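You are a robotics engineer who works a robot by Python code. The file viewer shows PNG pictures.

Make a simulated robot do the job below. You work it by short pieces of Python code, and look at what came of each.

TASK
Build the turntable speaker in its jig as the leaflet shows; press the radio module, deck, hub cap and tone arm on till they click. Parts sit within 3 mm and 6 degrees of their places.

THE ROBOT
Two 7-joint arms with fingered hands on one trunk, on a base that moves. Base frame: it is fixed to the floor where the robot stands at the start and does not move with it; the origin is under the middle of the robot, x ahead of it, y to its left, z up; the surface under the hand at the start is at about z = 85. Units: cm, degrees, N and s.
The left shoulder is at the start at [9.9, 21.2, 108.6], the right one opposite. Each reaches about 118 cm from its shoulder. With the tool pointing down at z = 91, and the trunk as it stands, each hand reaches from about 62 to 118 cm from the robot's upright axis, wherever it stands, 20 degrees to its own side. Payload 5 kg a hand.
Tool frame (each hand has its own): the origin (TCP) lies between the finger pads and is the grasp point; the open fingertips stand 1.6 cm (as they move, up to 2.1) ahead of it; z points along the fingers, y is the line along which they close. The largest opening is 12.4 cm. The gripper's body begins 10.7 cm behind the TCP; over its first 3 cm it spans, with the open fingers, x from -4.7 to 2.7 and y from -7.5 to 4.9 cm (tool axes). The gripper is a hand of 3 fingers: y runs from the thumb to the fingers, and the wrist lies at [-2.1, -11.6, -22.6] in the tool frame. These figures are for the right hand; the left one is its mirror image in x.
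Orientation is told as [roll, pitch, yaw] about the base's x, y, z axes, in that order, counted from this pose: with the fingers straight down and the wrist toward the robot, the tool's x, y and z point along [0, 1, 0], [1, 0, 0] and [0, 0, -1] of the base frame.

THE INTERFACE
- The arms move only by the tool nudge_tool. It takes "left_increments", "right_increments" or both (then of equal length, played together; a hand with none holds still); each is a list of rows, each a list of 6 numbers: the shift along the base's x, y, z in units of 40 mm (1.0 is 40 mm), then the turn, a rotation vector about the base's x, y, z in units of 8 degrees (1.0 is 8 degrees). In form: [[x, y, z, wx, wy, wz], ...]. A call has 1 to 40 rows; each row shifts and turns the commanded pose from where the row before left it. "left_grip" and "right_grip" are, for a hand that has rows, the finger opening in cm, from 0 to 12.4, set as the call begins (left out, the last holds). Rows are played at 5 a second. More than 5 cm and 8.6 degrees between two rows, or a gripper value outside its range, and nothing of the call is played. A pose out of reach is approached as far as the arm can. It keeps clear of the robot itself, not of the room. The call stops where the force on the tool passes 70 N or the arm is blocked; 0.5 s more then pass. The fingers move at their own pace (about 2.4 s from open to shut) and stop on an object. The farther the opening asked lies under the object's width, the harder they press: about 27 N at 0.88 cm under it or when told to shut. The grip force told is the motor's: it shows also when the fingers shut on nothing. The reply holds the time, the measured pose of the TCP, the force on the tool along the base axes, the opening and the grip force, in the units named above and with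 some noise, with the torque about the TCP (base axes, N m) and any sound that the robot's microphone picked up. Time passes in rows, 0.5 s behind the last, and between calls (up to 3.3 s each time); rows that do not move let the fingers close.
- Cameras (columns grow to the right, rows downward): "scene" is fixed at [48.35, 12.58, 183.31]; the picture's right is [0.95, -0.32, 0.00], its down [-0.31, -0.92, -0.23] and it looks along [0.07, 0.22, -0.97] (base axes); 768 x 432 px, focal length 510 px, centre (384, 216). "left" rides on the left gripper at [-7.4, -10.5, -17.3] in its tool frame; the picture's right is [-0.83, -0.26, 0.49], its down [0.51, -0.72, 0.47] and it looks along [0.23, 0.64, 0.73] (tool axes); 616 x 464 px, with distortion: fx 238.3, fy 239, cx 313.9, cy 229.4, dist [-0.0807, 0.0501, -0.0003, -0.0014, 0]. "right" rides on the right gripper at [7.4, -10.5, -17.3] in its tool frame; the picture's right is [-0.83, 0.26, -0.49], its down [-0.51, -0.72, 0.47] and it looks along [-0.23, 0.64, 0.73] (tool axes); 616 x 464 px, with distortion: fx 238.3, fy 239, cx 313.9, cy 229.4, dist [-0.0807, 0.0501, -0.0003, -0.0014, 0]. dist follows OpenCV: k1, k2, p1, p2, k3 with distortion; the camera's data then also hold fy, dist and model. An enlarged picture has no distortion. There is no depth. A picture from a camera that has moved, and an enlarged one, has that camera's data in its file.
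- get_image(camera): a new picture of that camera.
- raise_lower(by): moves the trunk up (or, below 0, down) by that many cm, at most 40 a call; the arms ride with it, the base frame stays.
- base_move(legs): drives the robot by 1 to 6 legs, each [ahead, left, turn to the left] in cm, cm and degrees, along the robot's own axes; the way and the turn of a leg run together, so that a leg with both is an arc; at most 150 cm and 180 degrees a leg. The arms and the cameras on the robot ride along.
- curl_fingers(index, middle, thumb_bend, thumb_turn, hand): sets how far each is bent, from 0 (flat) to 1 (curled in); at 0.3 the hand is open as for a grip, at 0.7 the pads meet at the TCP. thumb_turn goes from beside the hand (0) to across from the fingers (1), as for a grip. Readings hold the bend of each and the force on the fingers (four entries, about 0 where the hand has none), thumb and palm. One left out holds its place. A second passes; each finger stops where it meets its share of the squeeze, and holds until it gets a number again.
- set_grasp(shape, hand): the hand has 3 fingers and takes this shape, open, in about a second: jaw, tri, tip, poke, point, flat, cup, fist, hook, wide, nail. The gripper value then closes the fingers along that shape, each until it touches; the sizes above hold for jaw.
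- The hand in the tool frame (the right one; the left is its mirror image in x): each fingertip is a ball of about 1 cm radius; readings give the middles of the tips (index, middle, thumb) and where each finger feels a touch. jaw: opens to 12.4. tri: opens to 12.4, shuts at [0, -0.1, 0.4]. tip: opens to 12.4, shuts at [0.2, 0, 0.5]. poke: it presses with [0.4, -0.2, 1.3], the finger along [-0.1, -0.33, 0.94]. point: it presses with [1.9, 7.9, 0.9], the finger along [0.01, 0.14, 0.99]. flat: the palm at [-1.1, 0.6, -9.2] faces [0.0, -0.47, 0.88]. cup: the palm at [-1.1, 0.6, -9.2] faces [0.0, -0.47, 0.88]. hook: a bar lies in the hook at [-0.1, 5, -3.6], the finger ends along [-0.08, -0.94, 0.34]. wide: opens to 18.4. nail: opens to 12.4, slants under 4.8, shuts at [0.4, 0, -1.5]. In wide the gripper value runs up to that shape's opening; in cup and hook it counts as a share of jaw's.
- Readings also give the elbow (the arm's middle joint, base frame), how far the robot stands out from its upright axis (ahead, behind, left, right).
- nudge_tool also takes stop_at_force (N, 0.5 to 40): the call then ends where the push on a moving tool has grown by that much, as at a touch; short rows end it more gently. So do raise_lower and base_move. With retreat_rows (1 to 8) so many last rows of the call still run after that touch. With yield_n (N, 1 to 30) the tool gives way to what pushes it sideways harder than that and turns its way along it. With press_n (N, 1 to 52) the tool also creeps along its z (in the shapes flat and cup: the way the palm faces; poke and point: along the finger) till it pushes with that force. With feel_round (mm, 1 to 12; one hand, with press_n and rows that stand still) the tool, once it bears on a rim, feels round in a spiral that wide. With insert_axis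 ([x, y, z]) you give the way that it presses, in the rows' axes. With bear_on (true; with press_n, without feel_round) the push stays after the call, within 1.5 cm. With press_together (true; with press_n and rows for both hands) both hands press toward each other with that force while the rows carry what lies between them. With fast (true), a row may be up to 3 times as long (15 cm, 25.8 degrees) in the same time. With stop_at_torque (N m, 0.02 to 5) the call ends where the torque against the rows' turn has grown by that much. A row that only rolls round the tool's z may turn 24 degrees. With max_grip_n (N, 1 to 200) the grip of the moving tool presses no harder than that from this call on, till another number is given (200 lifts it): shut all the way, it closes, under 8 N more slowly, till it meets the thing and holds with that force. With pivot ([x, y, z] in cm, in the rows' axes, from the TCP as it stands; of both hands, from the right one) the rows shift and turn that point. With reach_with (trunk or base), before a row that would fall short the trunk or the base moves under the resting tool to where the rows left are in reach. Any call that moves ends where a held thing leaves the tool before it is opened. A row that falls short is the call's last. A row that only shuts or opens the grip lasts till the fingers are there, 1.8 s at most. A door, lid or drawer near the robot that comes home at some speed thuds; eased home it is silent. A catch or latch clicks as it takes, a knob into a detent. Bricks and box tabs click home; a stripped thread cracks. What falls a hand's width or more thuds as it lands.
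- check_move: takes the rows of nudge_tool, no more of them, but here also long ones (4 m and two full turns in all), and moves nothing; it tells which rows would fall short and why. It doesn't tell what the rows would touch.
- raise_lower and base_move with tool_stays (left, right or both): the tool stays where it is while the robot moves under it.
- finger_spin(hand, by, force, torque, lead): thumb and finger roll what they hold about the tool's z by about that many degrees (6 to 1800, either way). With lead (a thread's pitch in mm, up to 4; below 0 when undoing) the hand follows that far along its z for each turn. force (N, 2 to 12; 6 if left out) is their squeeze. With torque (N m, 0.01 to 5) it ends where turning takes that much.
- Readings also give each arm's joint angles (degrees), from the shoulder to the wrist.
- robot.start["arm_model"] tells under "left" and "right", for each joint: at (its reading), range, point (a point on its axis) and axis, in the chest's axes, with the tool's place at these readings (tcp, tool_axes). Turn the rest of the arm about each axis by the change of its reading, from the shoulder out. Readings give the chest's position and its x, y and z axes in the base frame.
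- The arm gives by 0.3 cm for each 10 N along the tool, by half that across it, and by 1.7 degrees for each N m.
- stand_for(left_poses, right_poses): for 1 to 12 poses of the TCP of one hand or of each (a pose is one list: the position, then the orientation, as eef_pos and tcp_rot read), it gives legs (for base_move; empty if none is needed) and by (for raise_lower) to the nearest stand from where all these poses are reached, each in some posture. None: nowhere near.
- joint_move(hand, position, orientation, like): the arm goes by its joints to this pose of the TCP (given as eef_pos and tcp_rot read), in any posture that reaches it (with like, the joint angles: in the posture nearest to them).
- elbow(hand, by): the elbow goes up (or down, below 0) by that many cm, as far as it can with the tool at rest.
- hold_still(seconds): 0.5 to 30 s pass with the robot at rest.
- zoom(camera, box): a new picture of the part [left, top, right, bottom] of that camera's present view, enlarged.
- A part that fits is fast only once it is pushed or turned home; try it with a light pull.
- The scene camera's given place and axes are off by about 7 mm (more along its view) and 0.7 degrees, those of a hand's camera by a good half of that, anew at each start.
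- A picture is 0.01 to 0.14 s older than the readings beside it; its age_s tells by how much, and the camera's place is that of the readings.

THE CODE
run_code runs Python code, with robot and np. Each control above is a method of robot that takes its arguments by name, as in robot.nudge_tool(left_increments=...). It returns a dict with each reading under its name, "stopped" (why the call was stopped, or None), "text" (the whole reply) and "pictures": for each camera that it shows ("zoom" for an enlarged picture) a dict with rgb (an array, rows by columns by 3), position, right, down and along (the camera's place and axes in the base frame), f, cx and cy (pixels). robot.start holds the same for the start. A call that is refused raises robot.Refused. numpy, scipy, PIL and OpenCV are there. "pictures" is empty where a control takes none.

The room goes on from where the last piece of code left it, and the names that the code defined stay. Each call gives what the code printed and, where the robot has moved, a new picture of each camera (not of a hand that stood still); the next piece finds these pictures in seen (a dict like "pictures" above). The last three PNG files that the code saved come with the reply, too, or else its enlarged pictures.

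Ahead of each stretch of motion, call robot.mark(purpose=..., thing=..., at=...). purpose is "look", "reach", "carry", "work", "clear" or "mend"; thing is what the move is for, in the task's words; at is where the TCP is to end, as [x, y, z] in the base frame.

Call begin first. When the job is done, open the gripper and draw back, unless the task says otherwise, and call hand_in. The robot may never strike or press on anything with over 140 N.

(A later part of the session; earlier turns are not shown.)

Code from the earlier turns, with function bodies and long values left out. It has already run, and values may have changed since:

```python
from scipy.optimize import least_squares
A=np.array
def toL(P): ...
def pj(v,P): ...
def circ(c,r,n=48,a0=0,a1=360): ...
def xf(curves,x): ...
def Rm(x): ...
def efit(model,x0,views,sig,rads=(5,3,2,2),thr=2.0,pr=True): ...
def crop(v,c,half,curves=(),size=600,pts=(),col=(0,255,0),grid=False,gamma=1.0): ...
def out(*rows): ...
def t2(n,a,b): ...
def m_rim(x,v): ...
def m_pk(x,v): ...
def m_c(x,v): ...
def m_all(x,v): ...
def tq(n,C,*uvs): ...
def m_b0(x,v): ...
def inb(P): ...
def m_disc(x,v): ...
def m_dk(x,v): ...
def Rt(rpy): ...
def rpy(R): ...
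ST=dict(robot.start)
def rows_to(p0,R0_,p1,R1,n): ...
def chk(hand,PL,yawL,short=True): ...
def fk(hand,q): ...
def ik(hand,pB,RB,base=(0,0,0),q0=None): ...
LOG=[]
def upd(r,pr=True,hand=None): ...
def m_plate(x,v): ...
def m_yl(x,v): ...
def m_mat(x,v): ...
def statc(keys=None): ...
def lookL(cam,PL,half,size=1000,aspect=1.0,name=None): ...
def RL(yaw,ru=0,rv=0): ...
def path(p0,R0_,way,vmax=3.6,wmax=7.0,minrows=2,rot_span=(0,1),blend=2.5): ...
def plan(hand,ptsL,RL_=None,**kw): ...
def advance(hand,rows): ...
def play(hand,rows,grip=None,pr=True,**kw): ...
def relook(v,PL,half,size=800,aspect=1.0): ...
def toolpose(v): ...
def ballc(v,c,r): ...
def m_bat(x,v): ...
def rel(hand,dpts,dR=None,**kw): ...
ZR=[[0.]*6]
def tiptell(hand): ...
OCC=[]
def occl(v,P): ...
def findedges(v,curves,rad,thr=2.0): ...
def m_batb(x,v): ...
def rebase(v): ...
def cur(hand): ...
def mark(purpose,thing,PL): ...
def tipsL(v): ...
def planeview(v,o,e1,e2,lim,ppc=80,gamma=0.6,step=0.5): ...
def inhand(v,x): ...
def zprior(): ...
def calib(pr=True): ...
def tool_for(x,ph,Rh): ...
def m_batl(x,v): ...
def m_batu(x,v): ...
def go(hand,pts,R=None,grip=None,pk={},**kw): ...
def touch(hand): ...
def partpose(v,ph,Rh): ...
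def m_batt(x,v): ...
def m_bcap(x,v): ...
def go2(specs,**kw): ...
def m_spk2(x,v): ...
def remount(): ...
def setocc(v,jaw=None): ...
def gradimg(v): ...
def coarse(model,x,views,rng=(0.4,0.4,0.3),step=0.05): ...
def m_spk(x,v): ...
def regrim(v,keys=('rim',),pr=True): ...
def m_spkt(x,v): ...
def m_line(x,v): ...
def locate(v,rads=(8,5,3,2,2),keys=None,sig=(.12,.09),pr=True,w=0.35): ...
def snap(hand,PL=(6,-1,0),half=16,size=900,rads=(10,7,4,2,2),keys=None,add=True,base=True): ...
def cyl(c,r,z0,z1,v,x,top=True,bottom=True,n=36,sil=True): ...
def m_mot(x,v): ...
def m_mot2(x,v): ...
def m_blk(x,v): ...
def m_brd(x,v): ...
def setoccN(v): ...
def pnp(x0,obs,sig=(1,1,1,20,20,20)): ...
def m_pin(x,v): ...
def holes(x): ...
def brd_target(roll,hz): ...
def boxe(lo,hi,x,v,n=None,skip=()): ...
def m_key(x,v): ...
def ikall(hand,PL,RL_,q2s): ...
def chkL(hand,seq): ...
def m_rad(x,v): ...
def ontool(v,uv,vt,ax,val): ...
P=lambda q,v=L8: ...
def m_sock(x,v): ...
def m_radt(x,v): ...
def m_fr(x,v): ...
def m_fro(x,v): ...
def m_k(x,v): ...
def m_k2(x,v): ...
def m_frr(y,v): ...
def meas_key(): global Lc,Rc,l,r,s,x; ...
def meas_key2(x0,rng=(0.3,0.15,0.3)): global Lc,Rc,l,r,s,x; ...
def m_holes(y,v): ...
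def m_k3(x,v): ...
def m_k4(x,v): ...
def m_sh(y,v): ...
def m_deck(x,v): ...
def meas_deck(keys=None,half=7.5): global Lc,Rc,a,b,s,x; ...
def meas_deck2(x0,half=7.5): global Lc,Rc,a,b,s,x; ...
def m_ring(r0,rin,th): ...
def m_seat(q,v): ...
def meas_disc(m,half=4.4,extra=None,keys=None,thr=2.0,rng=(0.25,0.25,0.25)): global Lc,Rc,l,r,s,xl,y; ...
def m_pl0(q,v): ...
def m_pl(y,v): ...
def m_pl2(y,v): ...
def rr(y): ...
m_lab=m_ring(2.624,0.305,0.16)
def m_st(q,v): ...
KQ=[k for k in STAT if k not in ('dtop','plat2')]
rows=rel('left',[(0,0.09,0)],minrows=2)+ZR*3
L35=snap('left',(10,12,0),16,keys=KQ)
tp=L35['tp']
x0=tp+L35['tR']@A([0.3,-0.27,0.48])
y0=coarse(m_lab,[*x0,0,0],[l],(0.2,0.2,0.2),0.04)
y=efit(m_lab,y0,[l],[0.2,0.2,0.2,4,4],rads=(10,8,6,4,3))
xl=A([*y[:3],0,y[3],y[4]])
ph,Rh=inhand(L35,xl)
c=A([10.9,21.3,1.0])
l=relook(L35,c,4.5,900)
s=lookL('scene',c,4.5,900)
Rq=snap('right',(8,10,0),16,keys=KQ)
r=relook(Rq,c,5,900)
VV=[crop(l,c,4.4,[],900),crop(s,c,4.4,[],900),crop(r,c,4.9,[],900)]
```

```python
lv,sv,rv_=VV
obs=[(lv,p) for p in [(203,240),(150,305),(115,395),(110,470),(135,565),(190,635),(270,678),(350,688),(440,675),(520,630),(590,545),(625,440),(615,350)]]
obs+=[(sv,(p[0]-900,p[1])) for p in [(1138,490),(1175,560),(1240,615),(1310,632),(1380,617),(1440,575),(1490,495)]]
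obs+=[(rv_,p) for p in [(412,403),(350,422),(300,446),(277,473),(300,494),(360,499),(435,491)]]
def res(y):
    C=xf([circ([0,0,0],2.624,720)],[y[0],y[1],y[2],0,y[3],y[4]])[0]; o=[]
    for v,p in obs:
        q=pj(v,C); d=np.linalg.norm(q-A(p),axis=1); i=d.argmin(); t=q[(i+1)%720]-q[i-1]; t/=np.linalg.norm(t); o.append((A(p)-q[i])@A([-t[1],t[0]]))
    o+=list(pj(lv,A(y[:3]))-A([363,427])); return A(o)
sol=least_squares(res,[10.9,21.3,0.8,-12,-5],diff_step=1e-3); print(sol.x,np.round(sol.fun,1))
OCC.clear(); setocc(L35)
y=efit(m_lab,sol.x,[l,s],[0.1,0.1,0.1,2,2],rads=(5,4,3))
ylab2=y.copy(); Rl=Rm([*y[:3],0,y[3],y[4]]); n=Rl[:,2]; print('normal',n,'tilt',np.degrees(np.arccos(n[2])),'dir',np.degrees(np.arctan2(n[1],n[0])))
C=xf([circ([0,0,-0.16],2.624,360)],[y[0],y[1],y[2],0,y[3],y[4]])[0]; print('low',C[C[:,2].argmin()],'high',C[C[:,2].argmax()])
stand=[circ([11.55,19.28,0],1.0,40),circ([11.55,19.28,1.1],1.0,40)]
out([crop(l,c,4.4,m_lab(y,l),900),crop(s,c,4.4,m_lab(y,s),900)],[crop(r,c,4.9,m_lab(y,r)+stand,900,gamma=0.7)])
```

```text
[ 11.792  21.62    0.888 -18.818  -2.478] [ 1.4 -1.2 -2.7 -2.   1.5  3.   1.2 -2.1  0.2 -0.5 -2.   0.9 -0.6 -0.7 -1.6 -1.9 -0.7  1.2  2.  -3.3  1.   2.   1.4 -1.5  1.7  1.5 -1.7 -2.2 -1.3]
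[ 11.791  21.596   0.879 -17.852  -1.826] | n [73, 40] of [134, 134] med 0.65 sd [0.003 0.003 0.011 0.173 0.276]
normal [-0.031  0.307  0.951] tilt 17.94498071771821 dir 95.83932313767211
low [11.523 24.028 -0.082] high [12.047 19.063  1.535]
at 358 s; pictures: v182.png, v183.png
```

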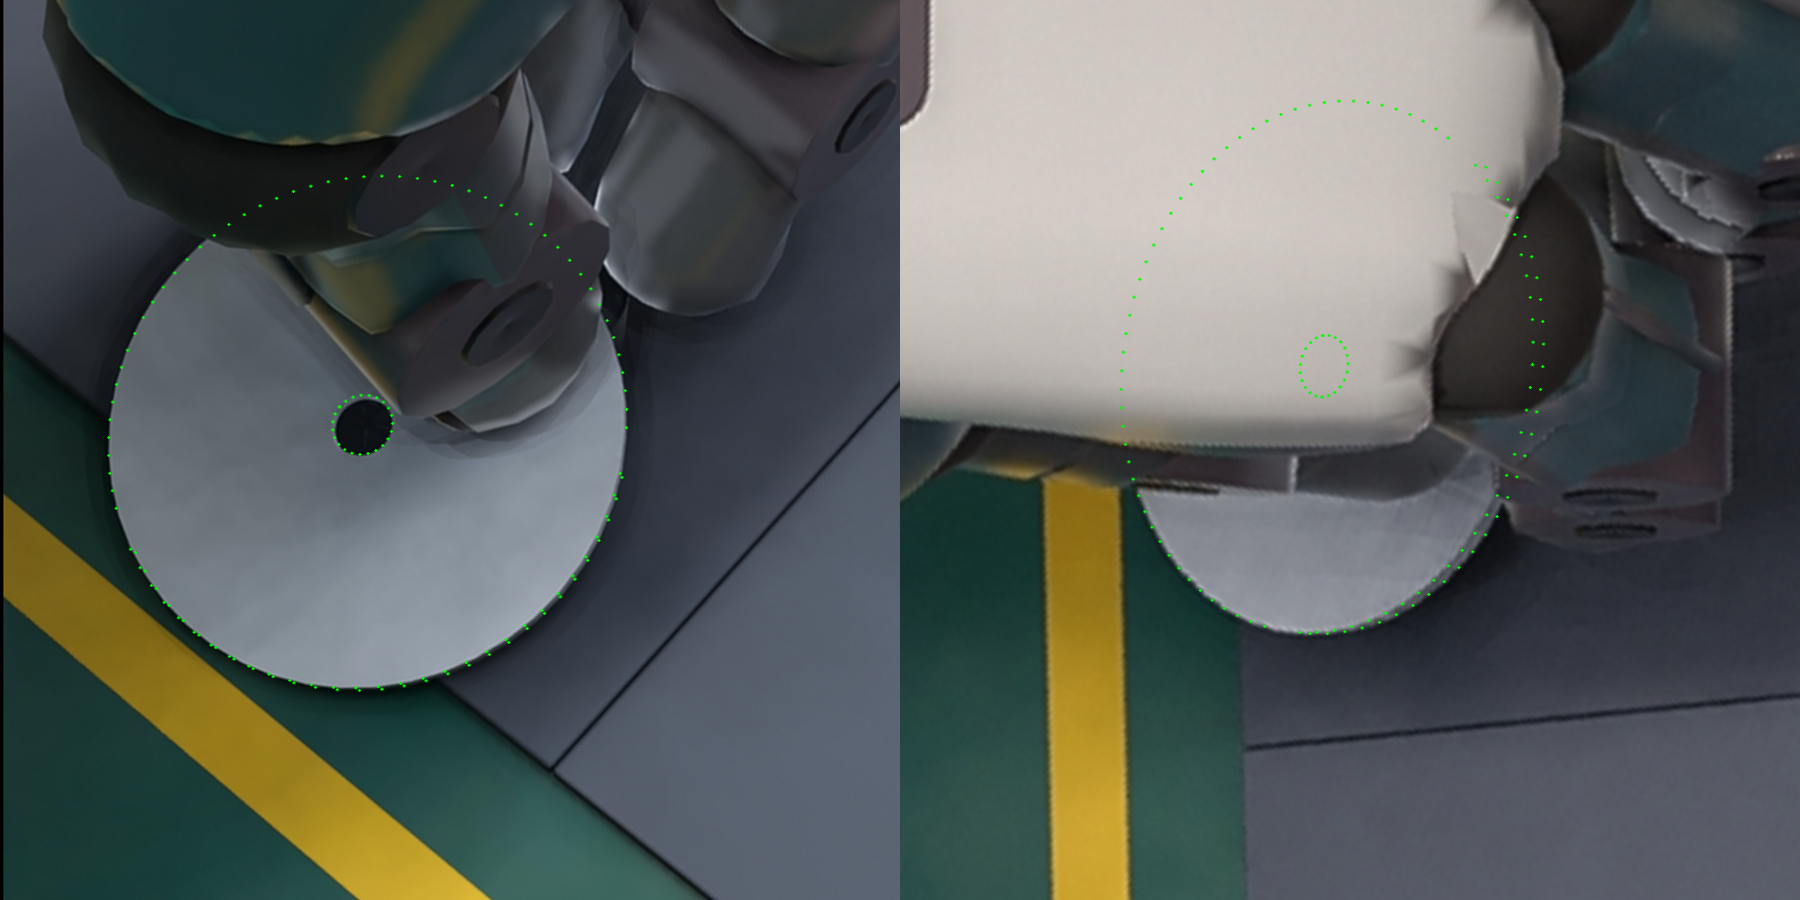

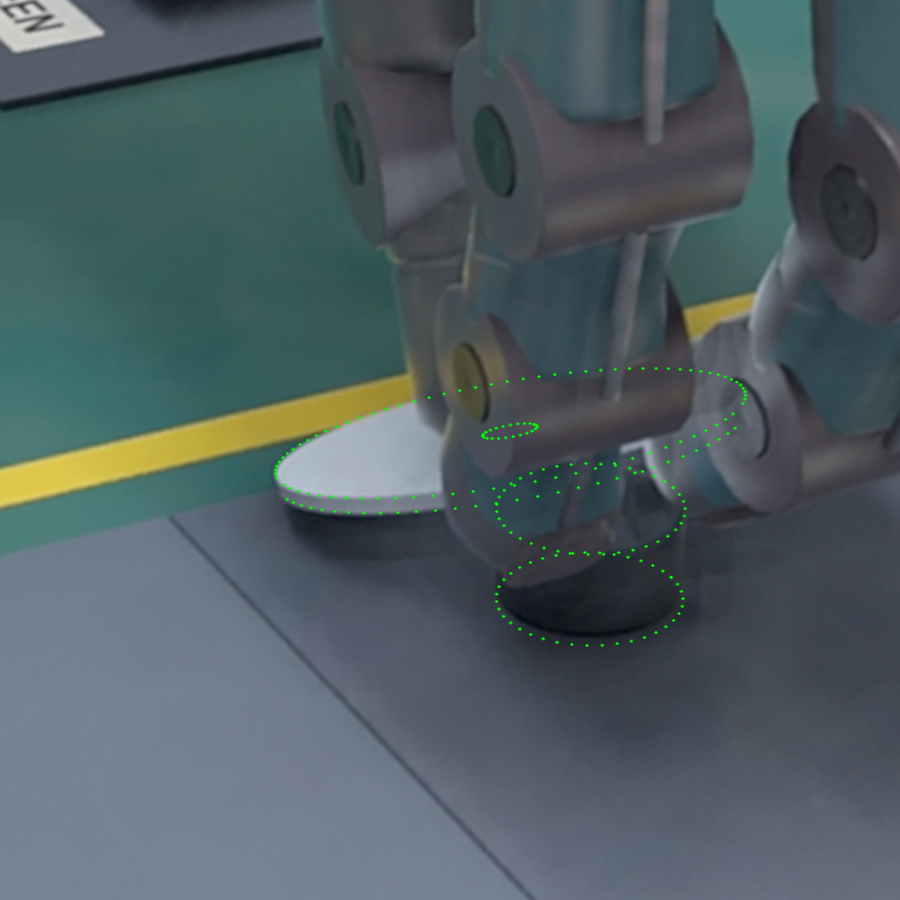

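```python
last={}
for i,r in enumerate(LOG):
    for h in ('left','right'):
        if r.get(h+'_shape')=='nail' or 'nail' in str(r.get(h+'_shape')):
            key=(r.get(h+'_width'),str(r.get(h+'_touch')))
            tp_=r.get(h+'_fingertips')
            if last.get(h)!=str(tp_)+str(r.get(h+'_touch')):
                print(i,round(r['t'],1),h[0],np.round(toL(A(r[h+'_eef_pos'])),2),'w',r.get(h+'_width'),'g',r.get(h+'_grasp_force'),'tips',tp_[0],tp_[2],'touch',r.get(h+'_touch'),'bend',r.get(h+'_bend'))
            last[h]=str(tp_)+str(r.get(h+'_touch'))
```

```text
1 5.1 r [-9.68 -6.28 30.99] w 11.64 g 0.1 tips [0.01, 7.11, 0.27] [0.03, -7.21, 0.19] touch None bend [0.31, 0.9, 0.3, 0.97]
2 15.9 r [14.77 -3.59  7.69] w 2.32 g 0.1 tips [0.53, 2.11, -1.5] [0.32, -2.17, -1.54] touch None bend [0.72, 0.93, 0.5, 1.0]
50 119.6 r [ 15.72 -15.11   5.05] w 11.64 g 0.0 tips [0.14, 6.9, 0.42] [0.0, -7.11, 0.32] touch None bend [0.31, 0.93, 0.33, 0.97]
51 128.5 r [ 16.01 -15.61   4.51] w 4.2 g 0.1 tips [0.27, 3.06, -1.42] [0.2, -3.16, -1.62] touch None bend [0.67, 0.93, 0.47, 1.0]
52 129.7 r [ 15.76 -15.72   2.31] w 4.12 g 0.1 tips [0.27, 3.06, -1.42] [0.34, -3.08, -1.58] touch None bend [0.67, 0.93, 0.5, 1.0]
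55 134.6 r [ 16.05 -15.65  -0.39] w 0.27 g 5.4 tips [0.66, 0.93, -1.35] [0.26, -1.78, -1.61] touch [[0.71, 0.19, -0.68], None, [0.66, -1.06, -0.61]] bend [0.75, 0.96, 0.5, 1.0]
56 136.0 r [ 15.97 -15.8    0.66] w 0.27 g 4.5 tips [0.66, 0.93, -1.35] [0.3, -1.7, -1.57] touch [[0.68, 0.13, -0.67], None, [0.62, -0.95, -0.54]] bend [0.75, 0.99, 0.5, 1.0]
57 137.5 r [ 15.87 -15.68   1.78] w 0.27 g 5.1 tips [0.66, 0.93, -1.35] [0.3, -1.7, -1.57] touch [[0.66, 0.27, -0.61], None, [0.61, -0.99, -0.57]] bend [0.75, 0.99, 0.5, 1.0]
58 143.0 r [-3.47 -3.21  4.93] w 0.25 g 4.5 tips [0.66, 0.93, -1.35] [0.3, -1.7, -1.57] touch [[0.72, 0.16, -0.58], None, [0.6, -1.06, -0.49]] bend [0.75, 0.99, 0.5, 1.0]
59 144.3 r [-3.39 -3.08  3.71] w 0.22 g 4.8 tips [0.66, 0.93, -1.35] [0.2, -1.55, -1.56] touch [[0.68, 0.37, -0.53], None, [0.39, -1.18, -0.61]] bend [0.75, 0.99, 0.5, 1.0]
60 144.9 r [-3.46 -3.09  3.76] w 0.22 g 5.1 tips [0.66, 0.87, -1.3] [0.19, -1.56, -1.71] touch [[0.73, 0.32, -0.54], None, [0.33, -1.21, -0.62]] bend [0.75, 0.99, 0.5, 1.0]
61 146.3 r [-3.46 -3.08  3.79] w 1.41 g 0.1 tips [0.46, 1.44, -1.29] [0.22, -2.21, -1.72] touch [None, None, [-0.42, -1.61, -0.61]] bend [0.73, 0.99, 0.5, 1.0]
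62 149.5 r [ -5.91 -15.75   9.94] w 1.26 g 0.0 tips [0.53, 1.56, -1.39] [0.31, -1.67, -1.64] touch None bend [0.73, 0.93, 0.5, 1.0]
63 150.4 l [ 3.82 17.25 12.95] w 11.12 g 0.0 tips [-0.03, 7.0, 0.31] [0.03, -7.15, 0.19] touch None bend [0.31, 0.92, 0.33, 0.98]
64 169.4 l [19.46  9.48  1.64] w 2.38 g 0.0 tips [-0.5, 2.18, -1.44] [-0.3, -2.24, -1.69] touch None bend [0.72, 0.93, 0.5, 1.0]
65 170.6 l [19.64  9.64  0.38] w 2.29 g 0.1 tips [-0.5, 2.18, -1.44] [-0.3, -2.25, -1.62] touch None bend [0.72, 0.93, 0.5, 1.0]
67 173.8 l [19.77  9.43  0.19] w 1.3 g 3.3 tips [-0.41, 1.5, -1.47] [-0.32, -1.96, -1.7] touch [[-0.34, 0.78, -0.65], None, [-0.48, -1.29, -0.68]] bend [0.74, 0.97, 0.5, 1.0]
68 174.9 l [19.8   9.46  1.31] w 1.27 g 3.5 tips [-0.41, 1.5, -1.47] [-0.37, -1.84, -1.58] touch [[-0.23, 0.78, -0.72], None, [-0.52, -1.18, -0.72]] bend [0.74, 0.97, 0.5, 1.0]
69 179.2 l [-1.93  1.36  4.27] w 1.2 g 4.9 tips [-0.55, 1.44, -1.42] [-0.27, -1.87, -1.71] touch [[-0.32, 0.83, -0.65], None, [-0.2, -1.23, -0.65]] bend [0.73, 0.99, 0.5, 1.0]
70 180.2 l [-2.14  1.4   3.82] w 1.2 g 5.1 tips [-0.55, 1.44, -1.42] [-0.27, -1.87, -1.71] touch [[-0.2, 0.84, -0.56], None, [-0.17, -1.17, -0.54]] bend [0.73, 0.99, 0.5, 1.0]
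71 181.8 l [-2.02  1.32  3.51] w 1.21 g 5.2 tips [-0.55, 1.44, -1.42] [-0.27, -1.87, -1.71] touch [[-0.31, 0.95, -0.63], None, [-0.25, -1.65, -0.73]] bend [0.73, 0.99, 0.5, 1.0]
72 183.9 l [-2.05  1.32  4.14] w 2.07 g 0.1 tips [-0.52, 1.92, -1.43] [-0.33, -2.05, -1.67] touch None bend [0.72, 0.96, 0.5, 1.0]
73 186.2 l [-2.05  1.54  4.47] w 0.0 g 8.0 tips [-0.7, 0.57, -1.38] [-0.25, -1.09, -1.72] touch None bend [0.76, 0.99, 0.54, 1.0]
74 188.5 l [-2.17  1.53  3.64] w 0.0 g 7.6 tips [-0.62, 0.53, -1.47] [-0.25, -1.09, -1.72] touch None bend [0.76, 1.0, 0.54, 1.0]
75 189.3 l [-2.26  1.48  4.85] w 0.0 g 8.0 tips [-0.73, 0.63, -1.56] [-0.25, -1.09, -1.72] touch None bend [0.76, 1.0, 0.54, 1.0]
76 194.5 l [17.11 19.25  2.06] w 0.99 g 0.0 tips [-0.66, 1.54, -1.51] [-0.31, -1.6, -1.67] touch None bend [0.74, 0.93, 0.5, 1.0]
78 197.9 l [17.18 18.95  0.07] w 0.33 g 4.7 tips [-0.6, 1.11, -1.36] [-0.31, -1.3, -1.75] touch [[0.0, 0.39, -0.65], None, [0.18, -0.51, -0.64]] bend [0.74, 0.99, 0.51, 1.0]
79 198.9 l [17.04 18.85  1.2 ] w 0.33 g 5.3 tips [-0.6, 1.11, -1.36] [-0.31, -1.3, -1.75] touch [[0.07, 0.4, -0.57], None, [0.18, -0.5, -0.71]] bend [0.74, 0.99, 0.51, 1.0]
80 203.0 l [-3.78  1.28  4.33] w 0.33 g 5.0 tips [-0.6, 1.11, -1.36] [-0.22, -1.22, -1.65] touch [[0.01, 0.4, -0.64], None, [0.14, -0.48, -0.69]] bend [0.74, 0.99, 0.51, 1.0]
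81 204.2 l [-3.78  1.3   3.76] w 0.33 g 5.1 tips [-0.6, 1.11, -1.36] [-0.22, -1.22, -1.65] touch [[0.07, 0.35, -0.59], None, [0.11, -0.46, -0.72]] bend [0.74, 0.99, 0.51, 1.0]
82 205.2 l [-3.81  1.3   3.78] w 0.35 g 5.1 tips [-0.6, 1.11, -1.36] [-0.22, -1.22, -1.65] touch [[-0.04, 0.54, -0.62], None, [0.17, -0.44, -0.71]] bend [0.74, 0.99, 0.51, 1.0]
83 206.1 l [-3.97  1.33  3.75] w 0.33 g 5.1 tips [-0.6, 1.11, -1.36] [-0.33, -1.24, -1.67] touch [[-0.15, 0.3, -0.6], None, [0.11, -0.53, -0.61]] bend [0.74, 0.99, 0.51, 1.0]
84 207.0 l [-3.85  1.29  3.79] w 0.33 g 5.3 tips [-0.6, 1.11, -1.36] [-0.36, -1.29, -1.69] touch [[-0.06, 0.38, -0.54], None, [0.07, -0.47, -0.56]] bend [0.74, 0.99, 0.52, 1.0]
85 207.7 l [-4.01  1.22  3.72] w 0.33 g 4.9 tips [-0.6, 1.11, -1.36] [-0.36, -1.29, -1.69] touch [[-0.12, 0.37, -0.56], None, [0.16, -0.54, -0.55]] bend [0.74, 0.99, 0.52, 1.0]
86 209.1 l [-4.02  1.21  3.7 ] w 0.8 g 0.1 tips [-0.46, 1.48, -1.37] [-0.29, -1.48, -1.57] touch None bend [0.74, 0.93, 0.5, 1.0]
87 210.5 l [-3.6   2.82  4.01] w 0.81 g 0.1 tips [-0.46, 1.48, -1.37] [-0.29, -1.48, -1.57] touch None bend [0.74, 0.93, 0.5, 1.0]
88 211.9 l [-3.6   2.8   4.06] w 0.18 g 2.8 tips [-0.62, 1.07, -1.45] [-0.29, -1.21, -1.6] touch [[-0.34, 0.36, -0.64], None, [-0.31, -0.5, -0.66]] bend [0.75, 0.97, 0.52, 1.0]
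89 213.8 l [-3.57  2.97  4.38] w 0.17 g 2.5 tips [-0.59, 0.98, -1.43] [-0.31, -1.21, -1.64] touch [[-0.53, 0.37, -0.59], None, [-0.5, -0.46, -0.67]] bend [0.75, 0.97, 0.52, 1.0]
90 214.6 l [-3.55  2.95  4.04] w 0.17 g 2.9 tips [-0.59, 0.98, -1.43] [-0.31, -1.21, -1.64] touch [[-0.47, 0.37, -0.62], None, [-0.5, -0.42, -0.58]] bend [0.75, 0.97, 0.52, 1.0]
91 215.6 l [-3.68  3.03  4.11] w 0.15 g 2.9 tips [-0.54, 1.11, -1.35] [-0.31, -1.21, -1.64] touch [[-0.65, 0.33, -0.58], None, [-0.6, -0.52, -0.67]] bend [0.75, 0.97, 0.53, 1.0]
92 217.8 l [-3.78  2.99  6.37] w 0.71 g 0.0 tips [-0.6, 1.4, -1.41] [-0.33, -1.38, -1.69] touch None bend [0.74, 0.93, 0.5, 1.0]
93 222.3 l [ 9.09 17.    9.02] w 10.97 g 0.1 tips [-0.12, 7.09, 0.26] [-0.01, -7.16, 0.18] touch None bend [0.31, 0.93, 0.34, 0.98]
93 222.3 r [  0.05 -16.75   5.13] w 11.76 g 0.1 tips [0.02, 7.13, 0.29] [0.02, -7.18, 0.28] touch None bend [0.3, 0.93, 0.34, 0.97]
at 358 s; pictures: none, as the robot has not moved
```

```python
Rd=Rm([0,0,0,0,ylab2[3],ylab2[4]]); nd=Rd[:,2]
def Rg(yaw): return Rd@RL(yaw,0,0)
for yaw in (6,-5,-15):
    R=Rg(yaw); print(yaw,R[:,1].round(3))
    P=A(ylab2[:3])-R@A([-0.4,-0.1,-0.88])
    print(P.round(2))
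    print(chkL('left',[(A([11.3,19.5,4.5]),RL(-85,0,0)),(P+nd*4.5,R),(P,R),(P+A([0,0,3]),R),(A([4,5,9]),RL(-45,0,0)),(A([1.7,0.4,6]),RL(-60,0,0))]))
print(ST['left_joint angles'])
```

```text
6 [ 0.995  0.104 -0.001]
[11.88 21.71 -0.08]
every row is in reach
-5 [ 0.995 -0.078  0.058]
[11.96 21.7  -0.07]
every row is in reach
-15 [ 0.964 -0.242  0.11 ]
[12.02 21.67 -0.06]
every row is in reach
[-41.2, 130.1, 72.2, 82.2, 133.8, -66.0, -67.9]
at 358 s; pictures: scene
```

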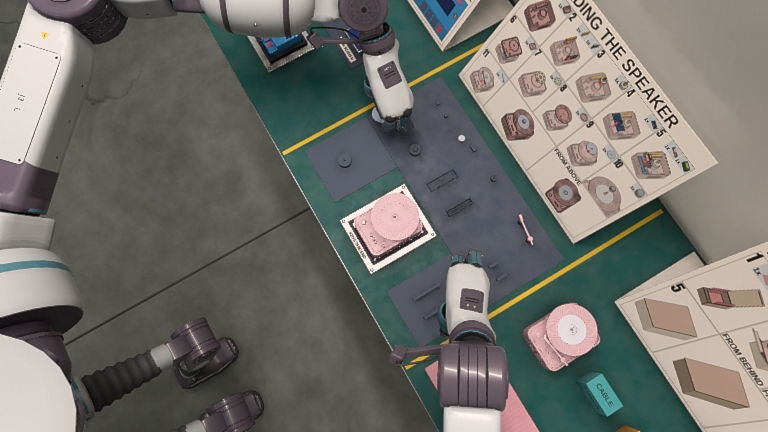

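```python
Rgl=Rg(6); Pgl=A(ylab2[:3])-Rgl@A([-0.4,-0.1,-0.88])
mark('mend','white label',Pgl)
p0=cur('left')[0]
r=go('left',[p0+A([0,0,1.5]),A([11.5,20.6,5.0])],RL(-72,0,0),grip=6.0,pk=dict(vmax=1.2,wmax=7,minrows=4,rot_span=(0.3,1)))
r=upd(robot.set_grasp(shape='nail',hand='left'),hand='left')
r=go('left',[Pgl+nd*4.6,Pgl+nd*2.6],Rgl,grip=5.6,pk=dict(vmax=1.5,wmax=7.5,blend=1.2,rot_span=(0,0.9)))
print(ST['left_joint angles'],ST['left_elbow'])
OCC.clear(); L36=snap('left',(12,14,0),16,keys=KQ)
c=A(ylab2[:3])+nd*1.0
l=relook(L36,c,5,900); s=lookL('scene',c,5,900); r=relook(Rq,c,5,900)
out([crop(l,c,4.9,m_lab(ylab2,l),900,pts=tipsL(L36)),crop(s,c,4.9,m_lab(ylab2,s),900,pts=tipsL(L36))],[crop(r,c,4.9,m_lab(ylab2,r),900,gamma=0.7,pts=tipsL(L36))])
```

```text
left L [11.48 20.86  4.93] rot [0.0, -0.1, -58.9] F [0.0, 0.0, 0.2] w 5.81 g 0.0 ff [0.0, 0.0, 0.0, 0.0, 0.1, 0.1] tips [[-0.78, 3.85, 0.55], [1.63, 3.94, 0.53], [-0.01, -4.11, 0.39]]
{'t': 359.3}
left L [11.49 20.81  4.9 ] rot [0.0, -0.1, -59.0] F [-0.6, 0.2, 0.4] w 11.85 g 0.0 ff [0.1, 0.0, 0.0, 0.1, 0.0, 0.1] tips [[-0.2, 7.04, 0.25], [1.29, -0.36, -5.36], [-0.06, -7.06, 0.18]]
{'t': 360.2}
left L [11.92 22.57  2.33] rot [-17.7, 0.2, 19.1] F [0.1, 0.6, -0.4] w 5.54 g 0.0 ff [0.0, 0.0, 0.1, 0.0, 0.1, 0.0] tips [[-0.25, 3.79, -0.8], [1.33, -0.34, -5.75], [-0.24, -3.88, -0.93]]
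{'t': 363.8}
[-18.1, 123.4, 42.3, 107.7, 74.9, -35.3, 72.4] [8.87, 77.56, 123.1]
left locate [-0.08  0.09  0.1   0.01  0.   -0.01] n 274 med 0.16 in 0.92
  tool [11.79 22.75  2.35] [-17.62   0.21   6.13] vis-cmd [-0.01  0.24 -0.04] vis-read [-0.13  0.18  0.02]
at 364 s; pictures: scene, left, v184.png, v185.png
```

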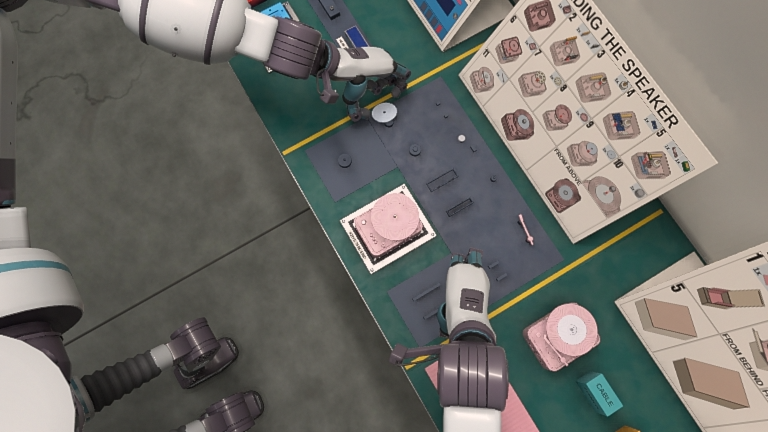

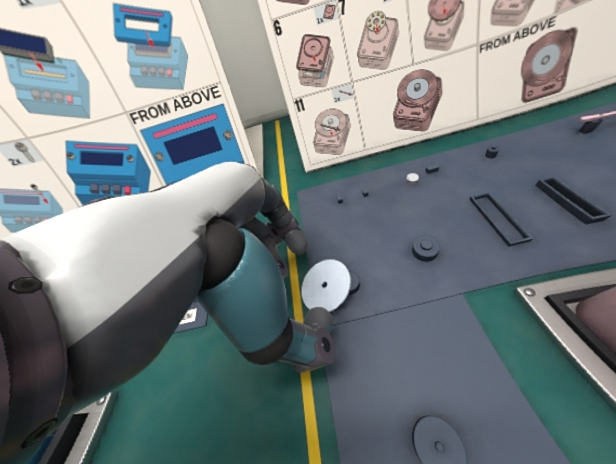

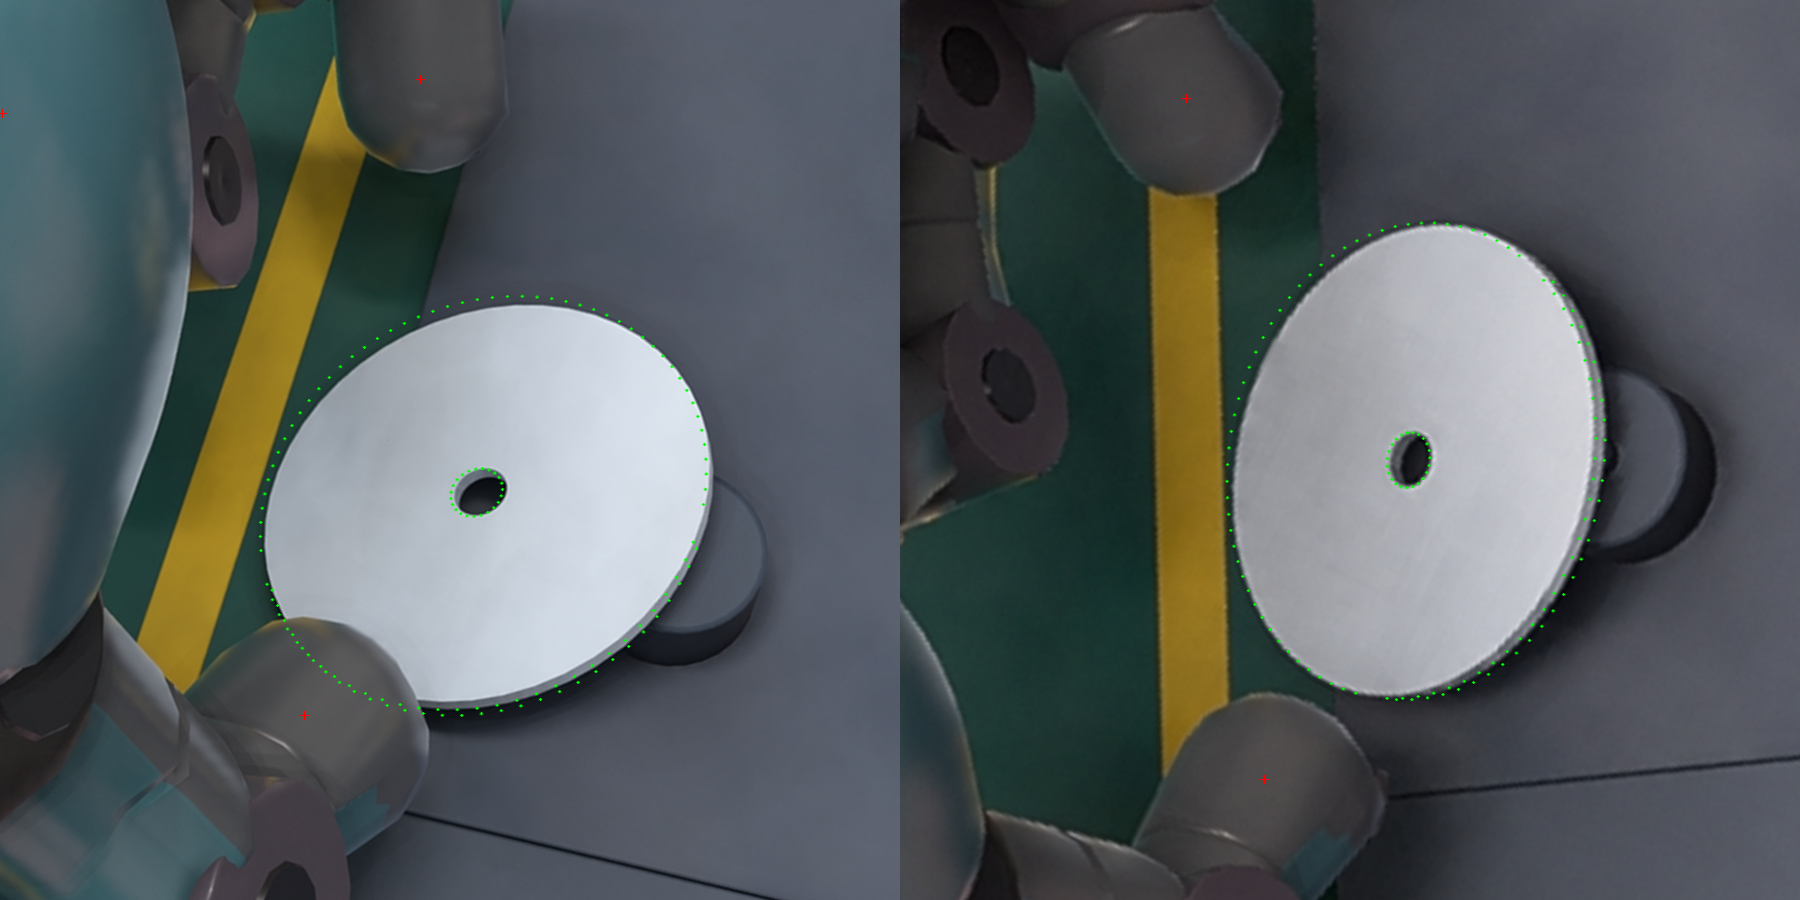

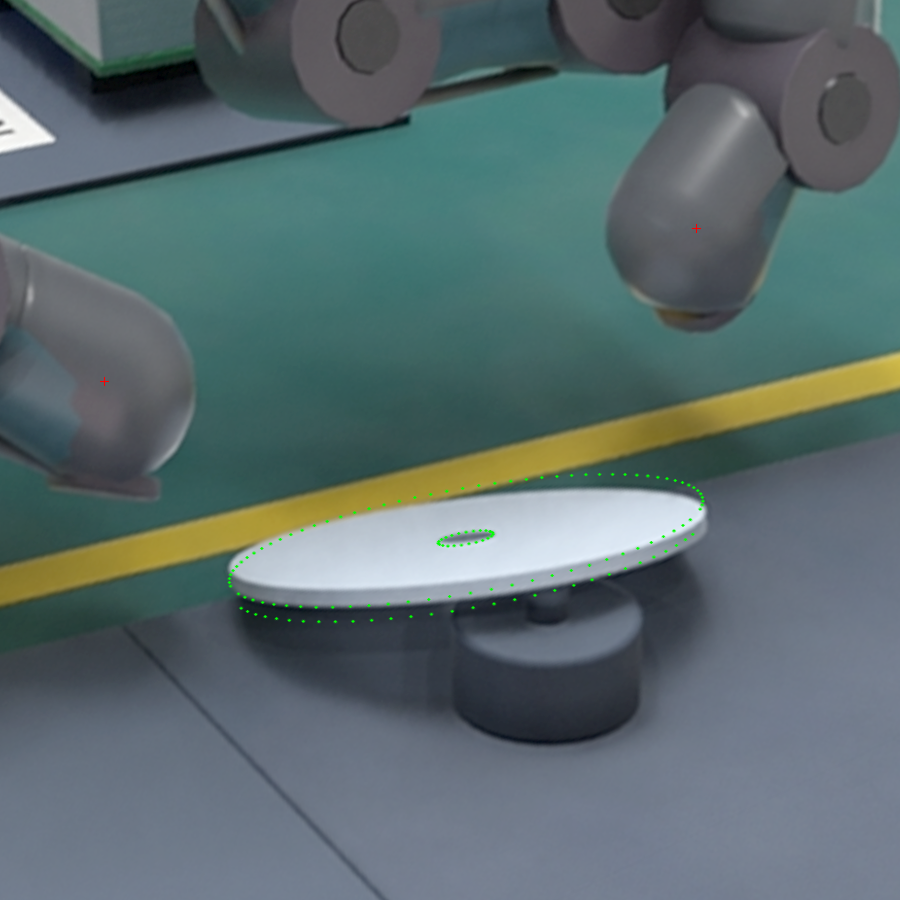

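```python
setoccN(L36)
y=efit(m_lab,ylab2,[l,s,r],[0.2,0.2,0.2,5,5],rads=(14,10,6,4,3))
ylab3=y.copy(); Rd=Rm([*y[:3],0,y[3],y[4]]); nd=Rd[:,2]; print('normal',nd,'tilt',np.degrees(np.arccos(nd[2])),'dir',np.degrees(np.arctan2(nd[1],nd[0])))
C=xf([circ([0,0,-0.16],2.624,360)],[y[0],y[1],y[2],0,y[3],y[4]])[0]; print('low',C[C[:,2].argmin()],'high',C[C[:,2].argmax()])
for vs in ([l,s],[l,r],[s,r]): efit(m_lab,y,vs,[0.2,0.2,0.2,5,5],rads=(4,3))
tI,_,tT=tipsL(L36)
rI=relook(Rq,tI,1.8,700); rT=relook(Rq,tT,1.8,700)
out([crop(l,c,4.9,m_lab(y,l),650),crop(s,c,4.9,m_lab(y,s),650),crop(r,c,4.9,m_lab(y,r),650,gamma=0.7)],[crop(rT,tT,1.7,[],800,pts=[tT],gamma=0.7),crop(rI,tI,1.7,[],800,pts=[tI],gamma=0.7)])
print(Rq['p'],tI,tT)
```

```text
[ 11.788  21.553   0.91  -18.909   2.164] | n [112, 133, 134] of [134, 134, 134] med 0.53 sd [0.002 0.002 0.002 0.041 0.048]
normal [0.037 0.324 0.945] tilt 19.032295564457073 dir 83.47274755679862
low [12.075 23.964 -0.097] high [11.512 19.035  1.614]
[ 11.786  21.553   0.917 -19.098   2.367] | n [112, 133] of [134, 134] med 0.44 sd [0.003 0.002 0.007 0.082 0.084]
[ 11.79   21.552   0.91  -18.895   2.154] | n [112, 134] of [134, 134] med 0.5 sd [0.002 0.002 0.002 0.047 0.052]
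[ 11.786  21.552   0.911 -18.862   2.083] | n [132, 134] of [134, 134] med 0.47 sd [0.002 0.003 0.003 0.044 0.049]
[-10.051 -20.07   25.73 ] [15.556 23.161  3.177] [ 7.925 22.391  3.326]
at 364 s; pictures: v186.png, v187.png
```

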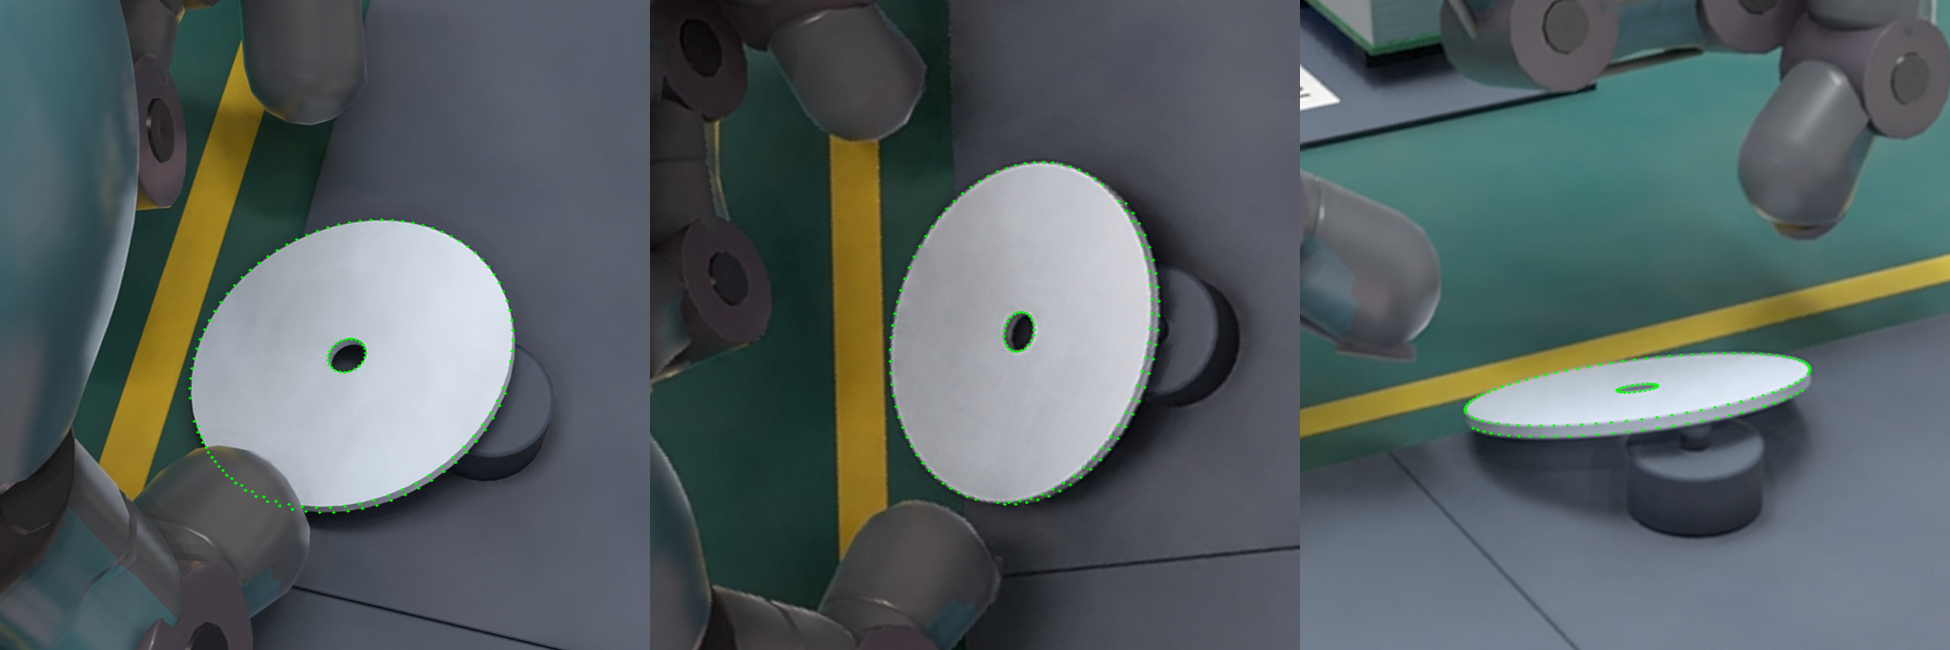

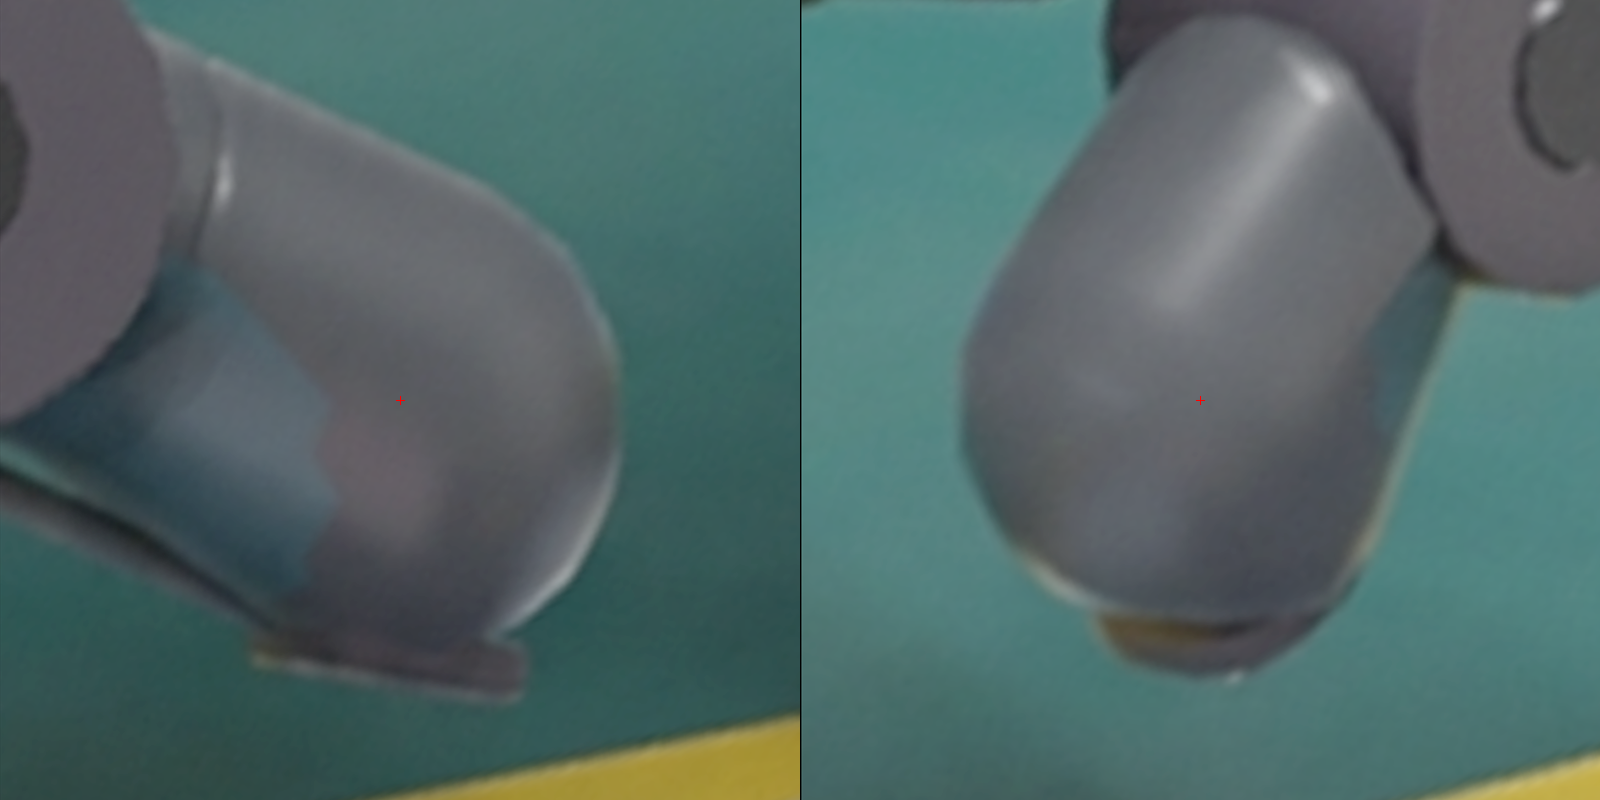

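```python
Rgl=Rd@RL(-6,0,0); Pgl=A(ylab3[:3])-Rgl@A([-0.3,-0.06,-0.9]); print(Pgl,Rgl[:,1])
r=go('left',[Pgl+nd*1.1],Rgl,grip=5.0,pk=dict(vmax=0.6,wmax=4,minrows=4))
OCC.clear(); L37=snap('left',(12,14,0),16,keys=KQ)
c=A(ylab3[:3])+nd*0.6
l=relook(L37,c,4.6,900); s=lookL('scene',c,4.6,900); r=relook(Rq,c,4.6,900); setoccN(L37)
y=efit(m_lab,ylab3,[l,s,r],[0.1,0.1,0.1,3,3],rads=(6,4,3))
print('label in tool',inhand(L37,[*y[:3],0,y[3],y[4]]))
tI,_,tT=tipsL(L37)
rI=relook(Rq,tI,1.8,700); rT=relook(Rq,tT,1.8,700); lI=relook(L37,tI,1.8,700)
cT,cI,cL=crop(rT,tT,1.7,[],660,pts=[tT],gamma=0.7),crop(rI,tI,1.7,[],660,pts=[tI],gamma=0.7),crop(lI,tI,1.7,[],660,pts=[tI],gamma=0.7)
out([crop(l,c,4.5,m_lab(y,l),650,pts=[tI,tT]),crop(s,c,4.5,m_lab(y,s),650,pts=[tI,tT]),crop(r,c,4.5,m_lab(y,r),650,gamma=0.7,pts=[tI,tT])],[cT,cI,cL])
```

```text
[11.843 21.537 -0.039] [ 0.994 -0.105 -0.003]
left L [11.88 21.98  1.12] rot [-19.4, 0.0, 7.0] F [-0.4, 0.0, 1.2] w 5.17 g 5.0 ff [0.0, 0.0, 0.0, 0.1, 0.0, 0.0] tips [[-0.33, 3.42, -1.22], [1.3, -0.35, -5.93], [-0.19, -3.47, -1.34]]
{'t': 365.1}
left locate [-0.   -0.    0.04 -0.    0.03 -0.04] n 305 med 0.2 in 0.82
  tool [11.97 21.97  0.98] [-19.42  -0.03  -5.99] vis-cmd [ 0.09  0.07 -0.02] vis-read [ 0.1  -0.01 -0.14]
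[ 11.787  21.558   0.915 -18.946   2.219] | n [95, 125, 124] of [134, 134, 134] med 0.68 sd [0.002 0.002 0.002 0.044 0.056]
label in tool (array([-0.381, -0.143,  0.203]), array([[ 0.105,  0.994, -0.006],
       [ 0.994, -0.105,  0.004],
       [ 0.004, -0.006, -1.   ]]))
at 365 s; pictures: scene, left, v188.png, v189.png
```

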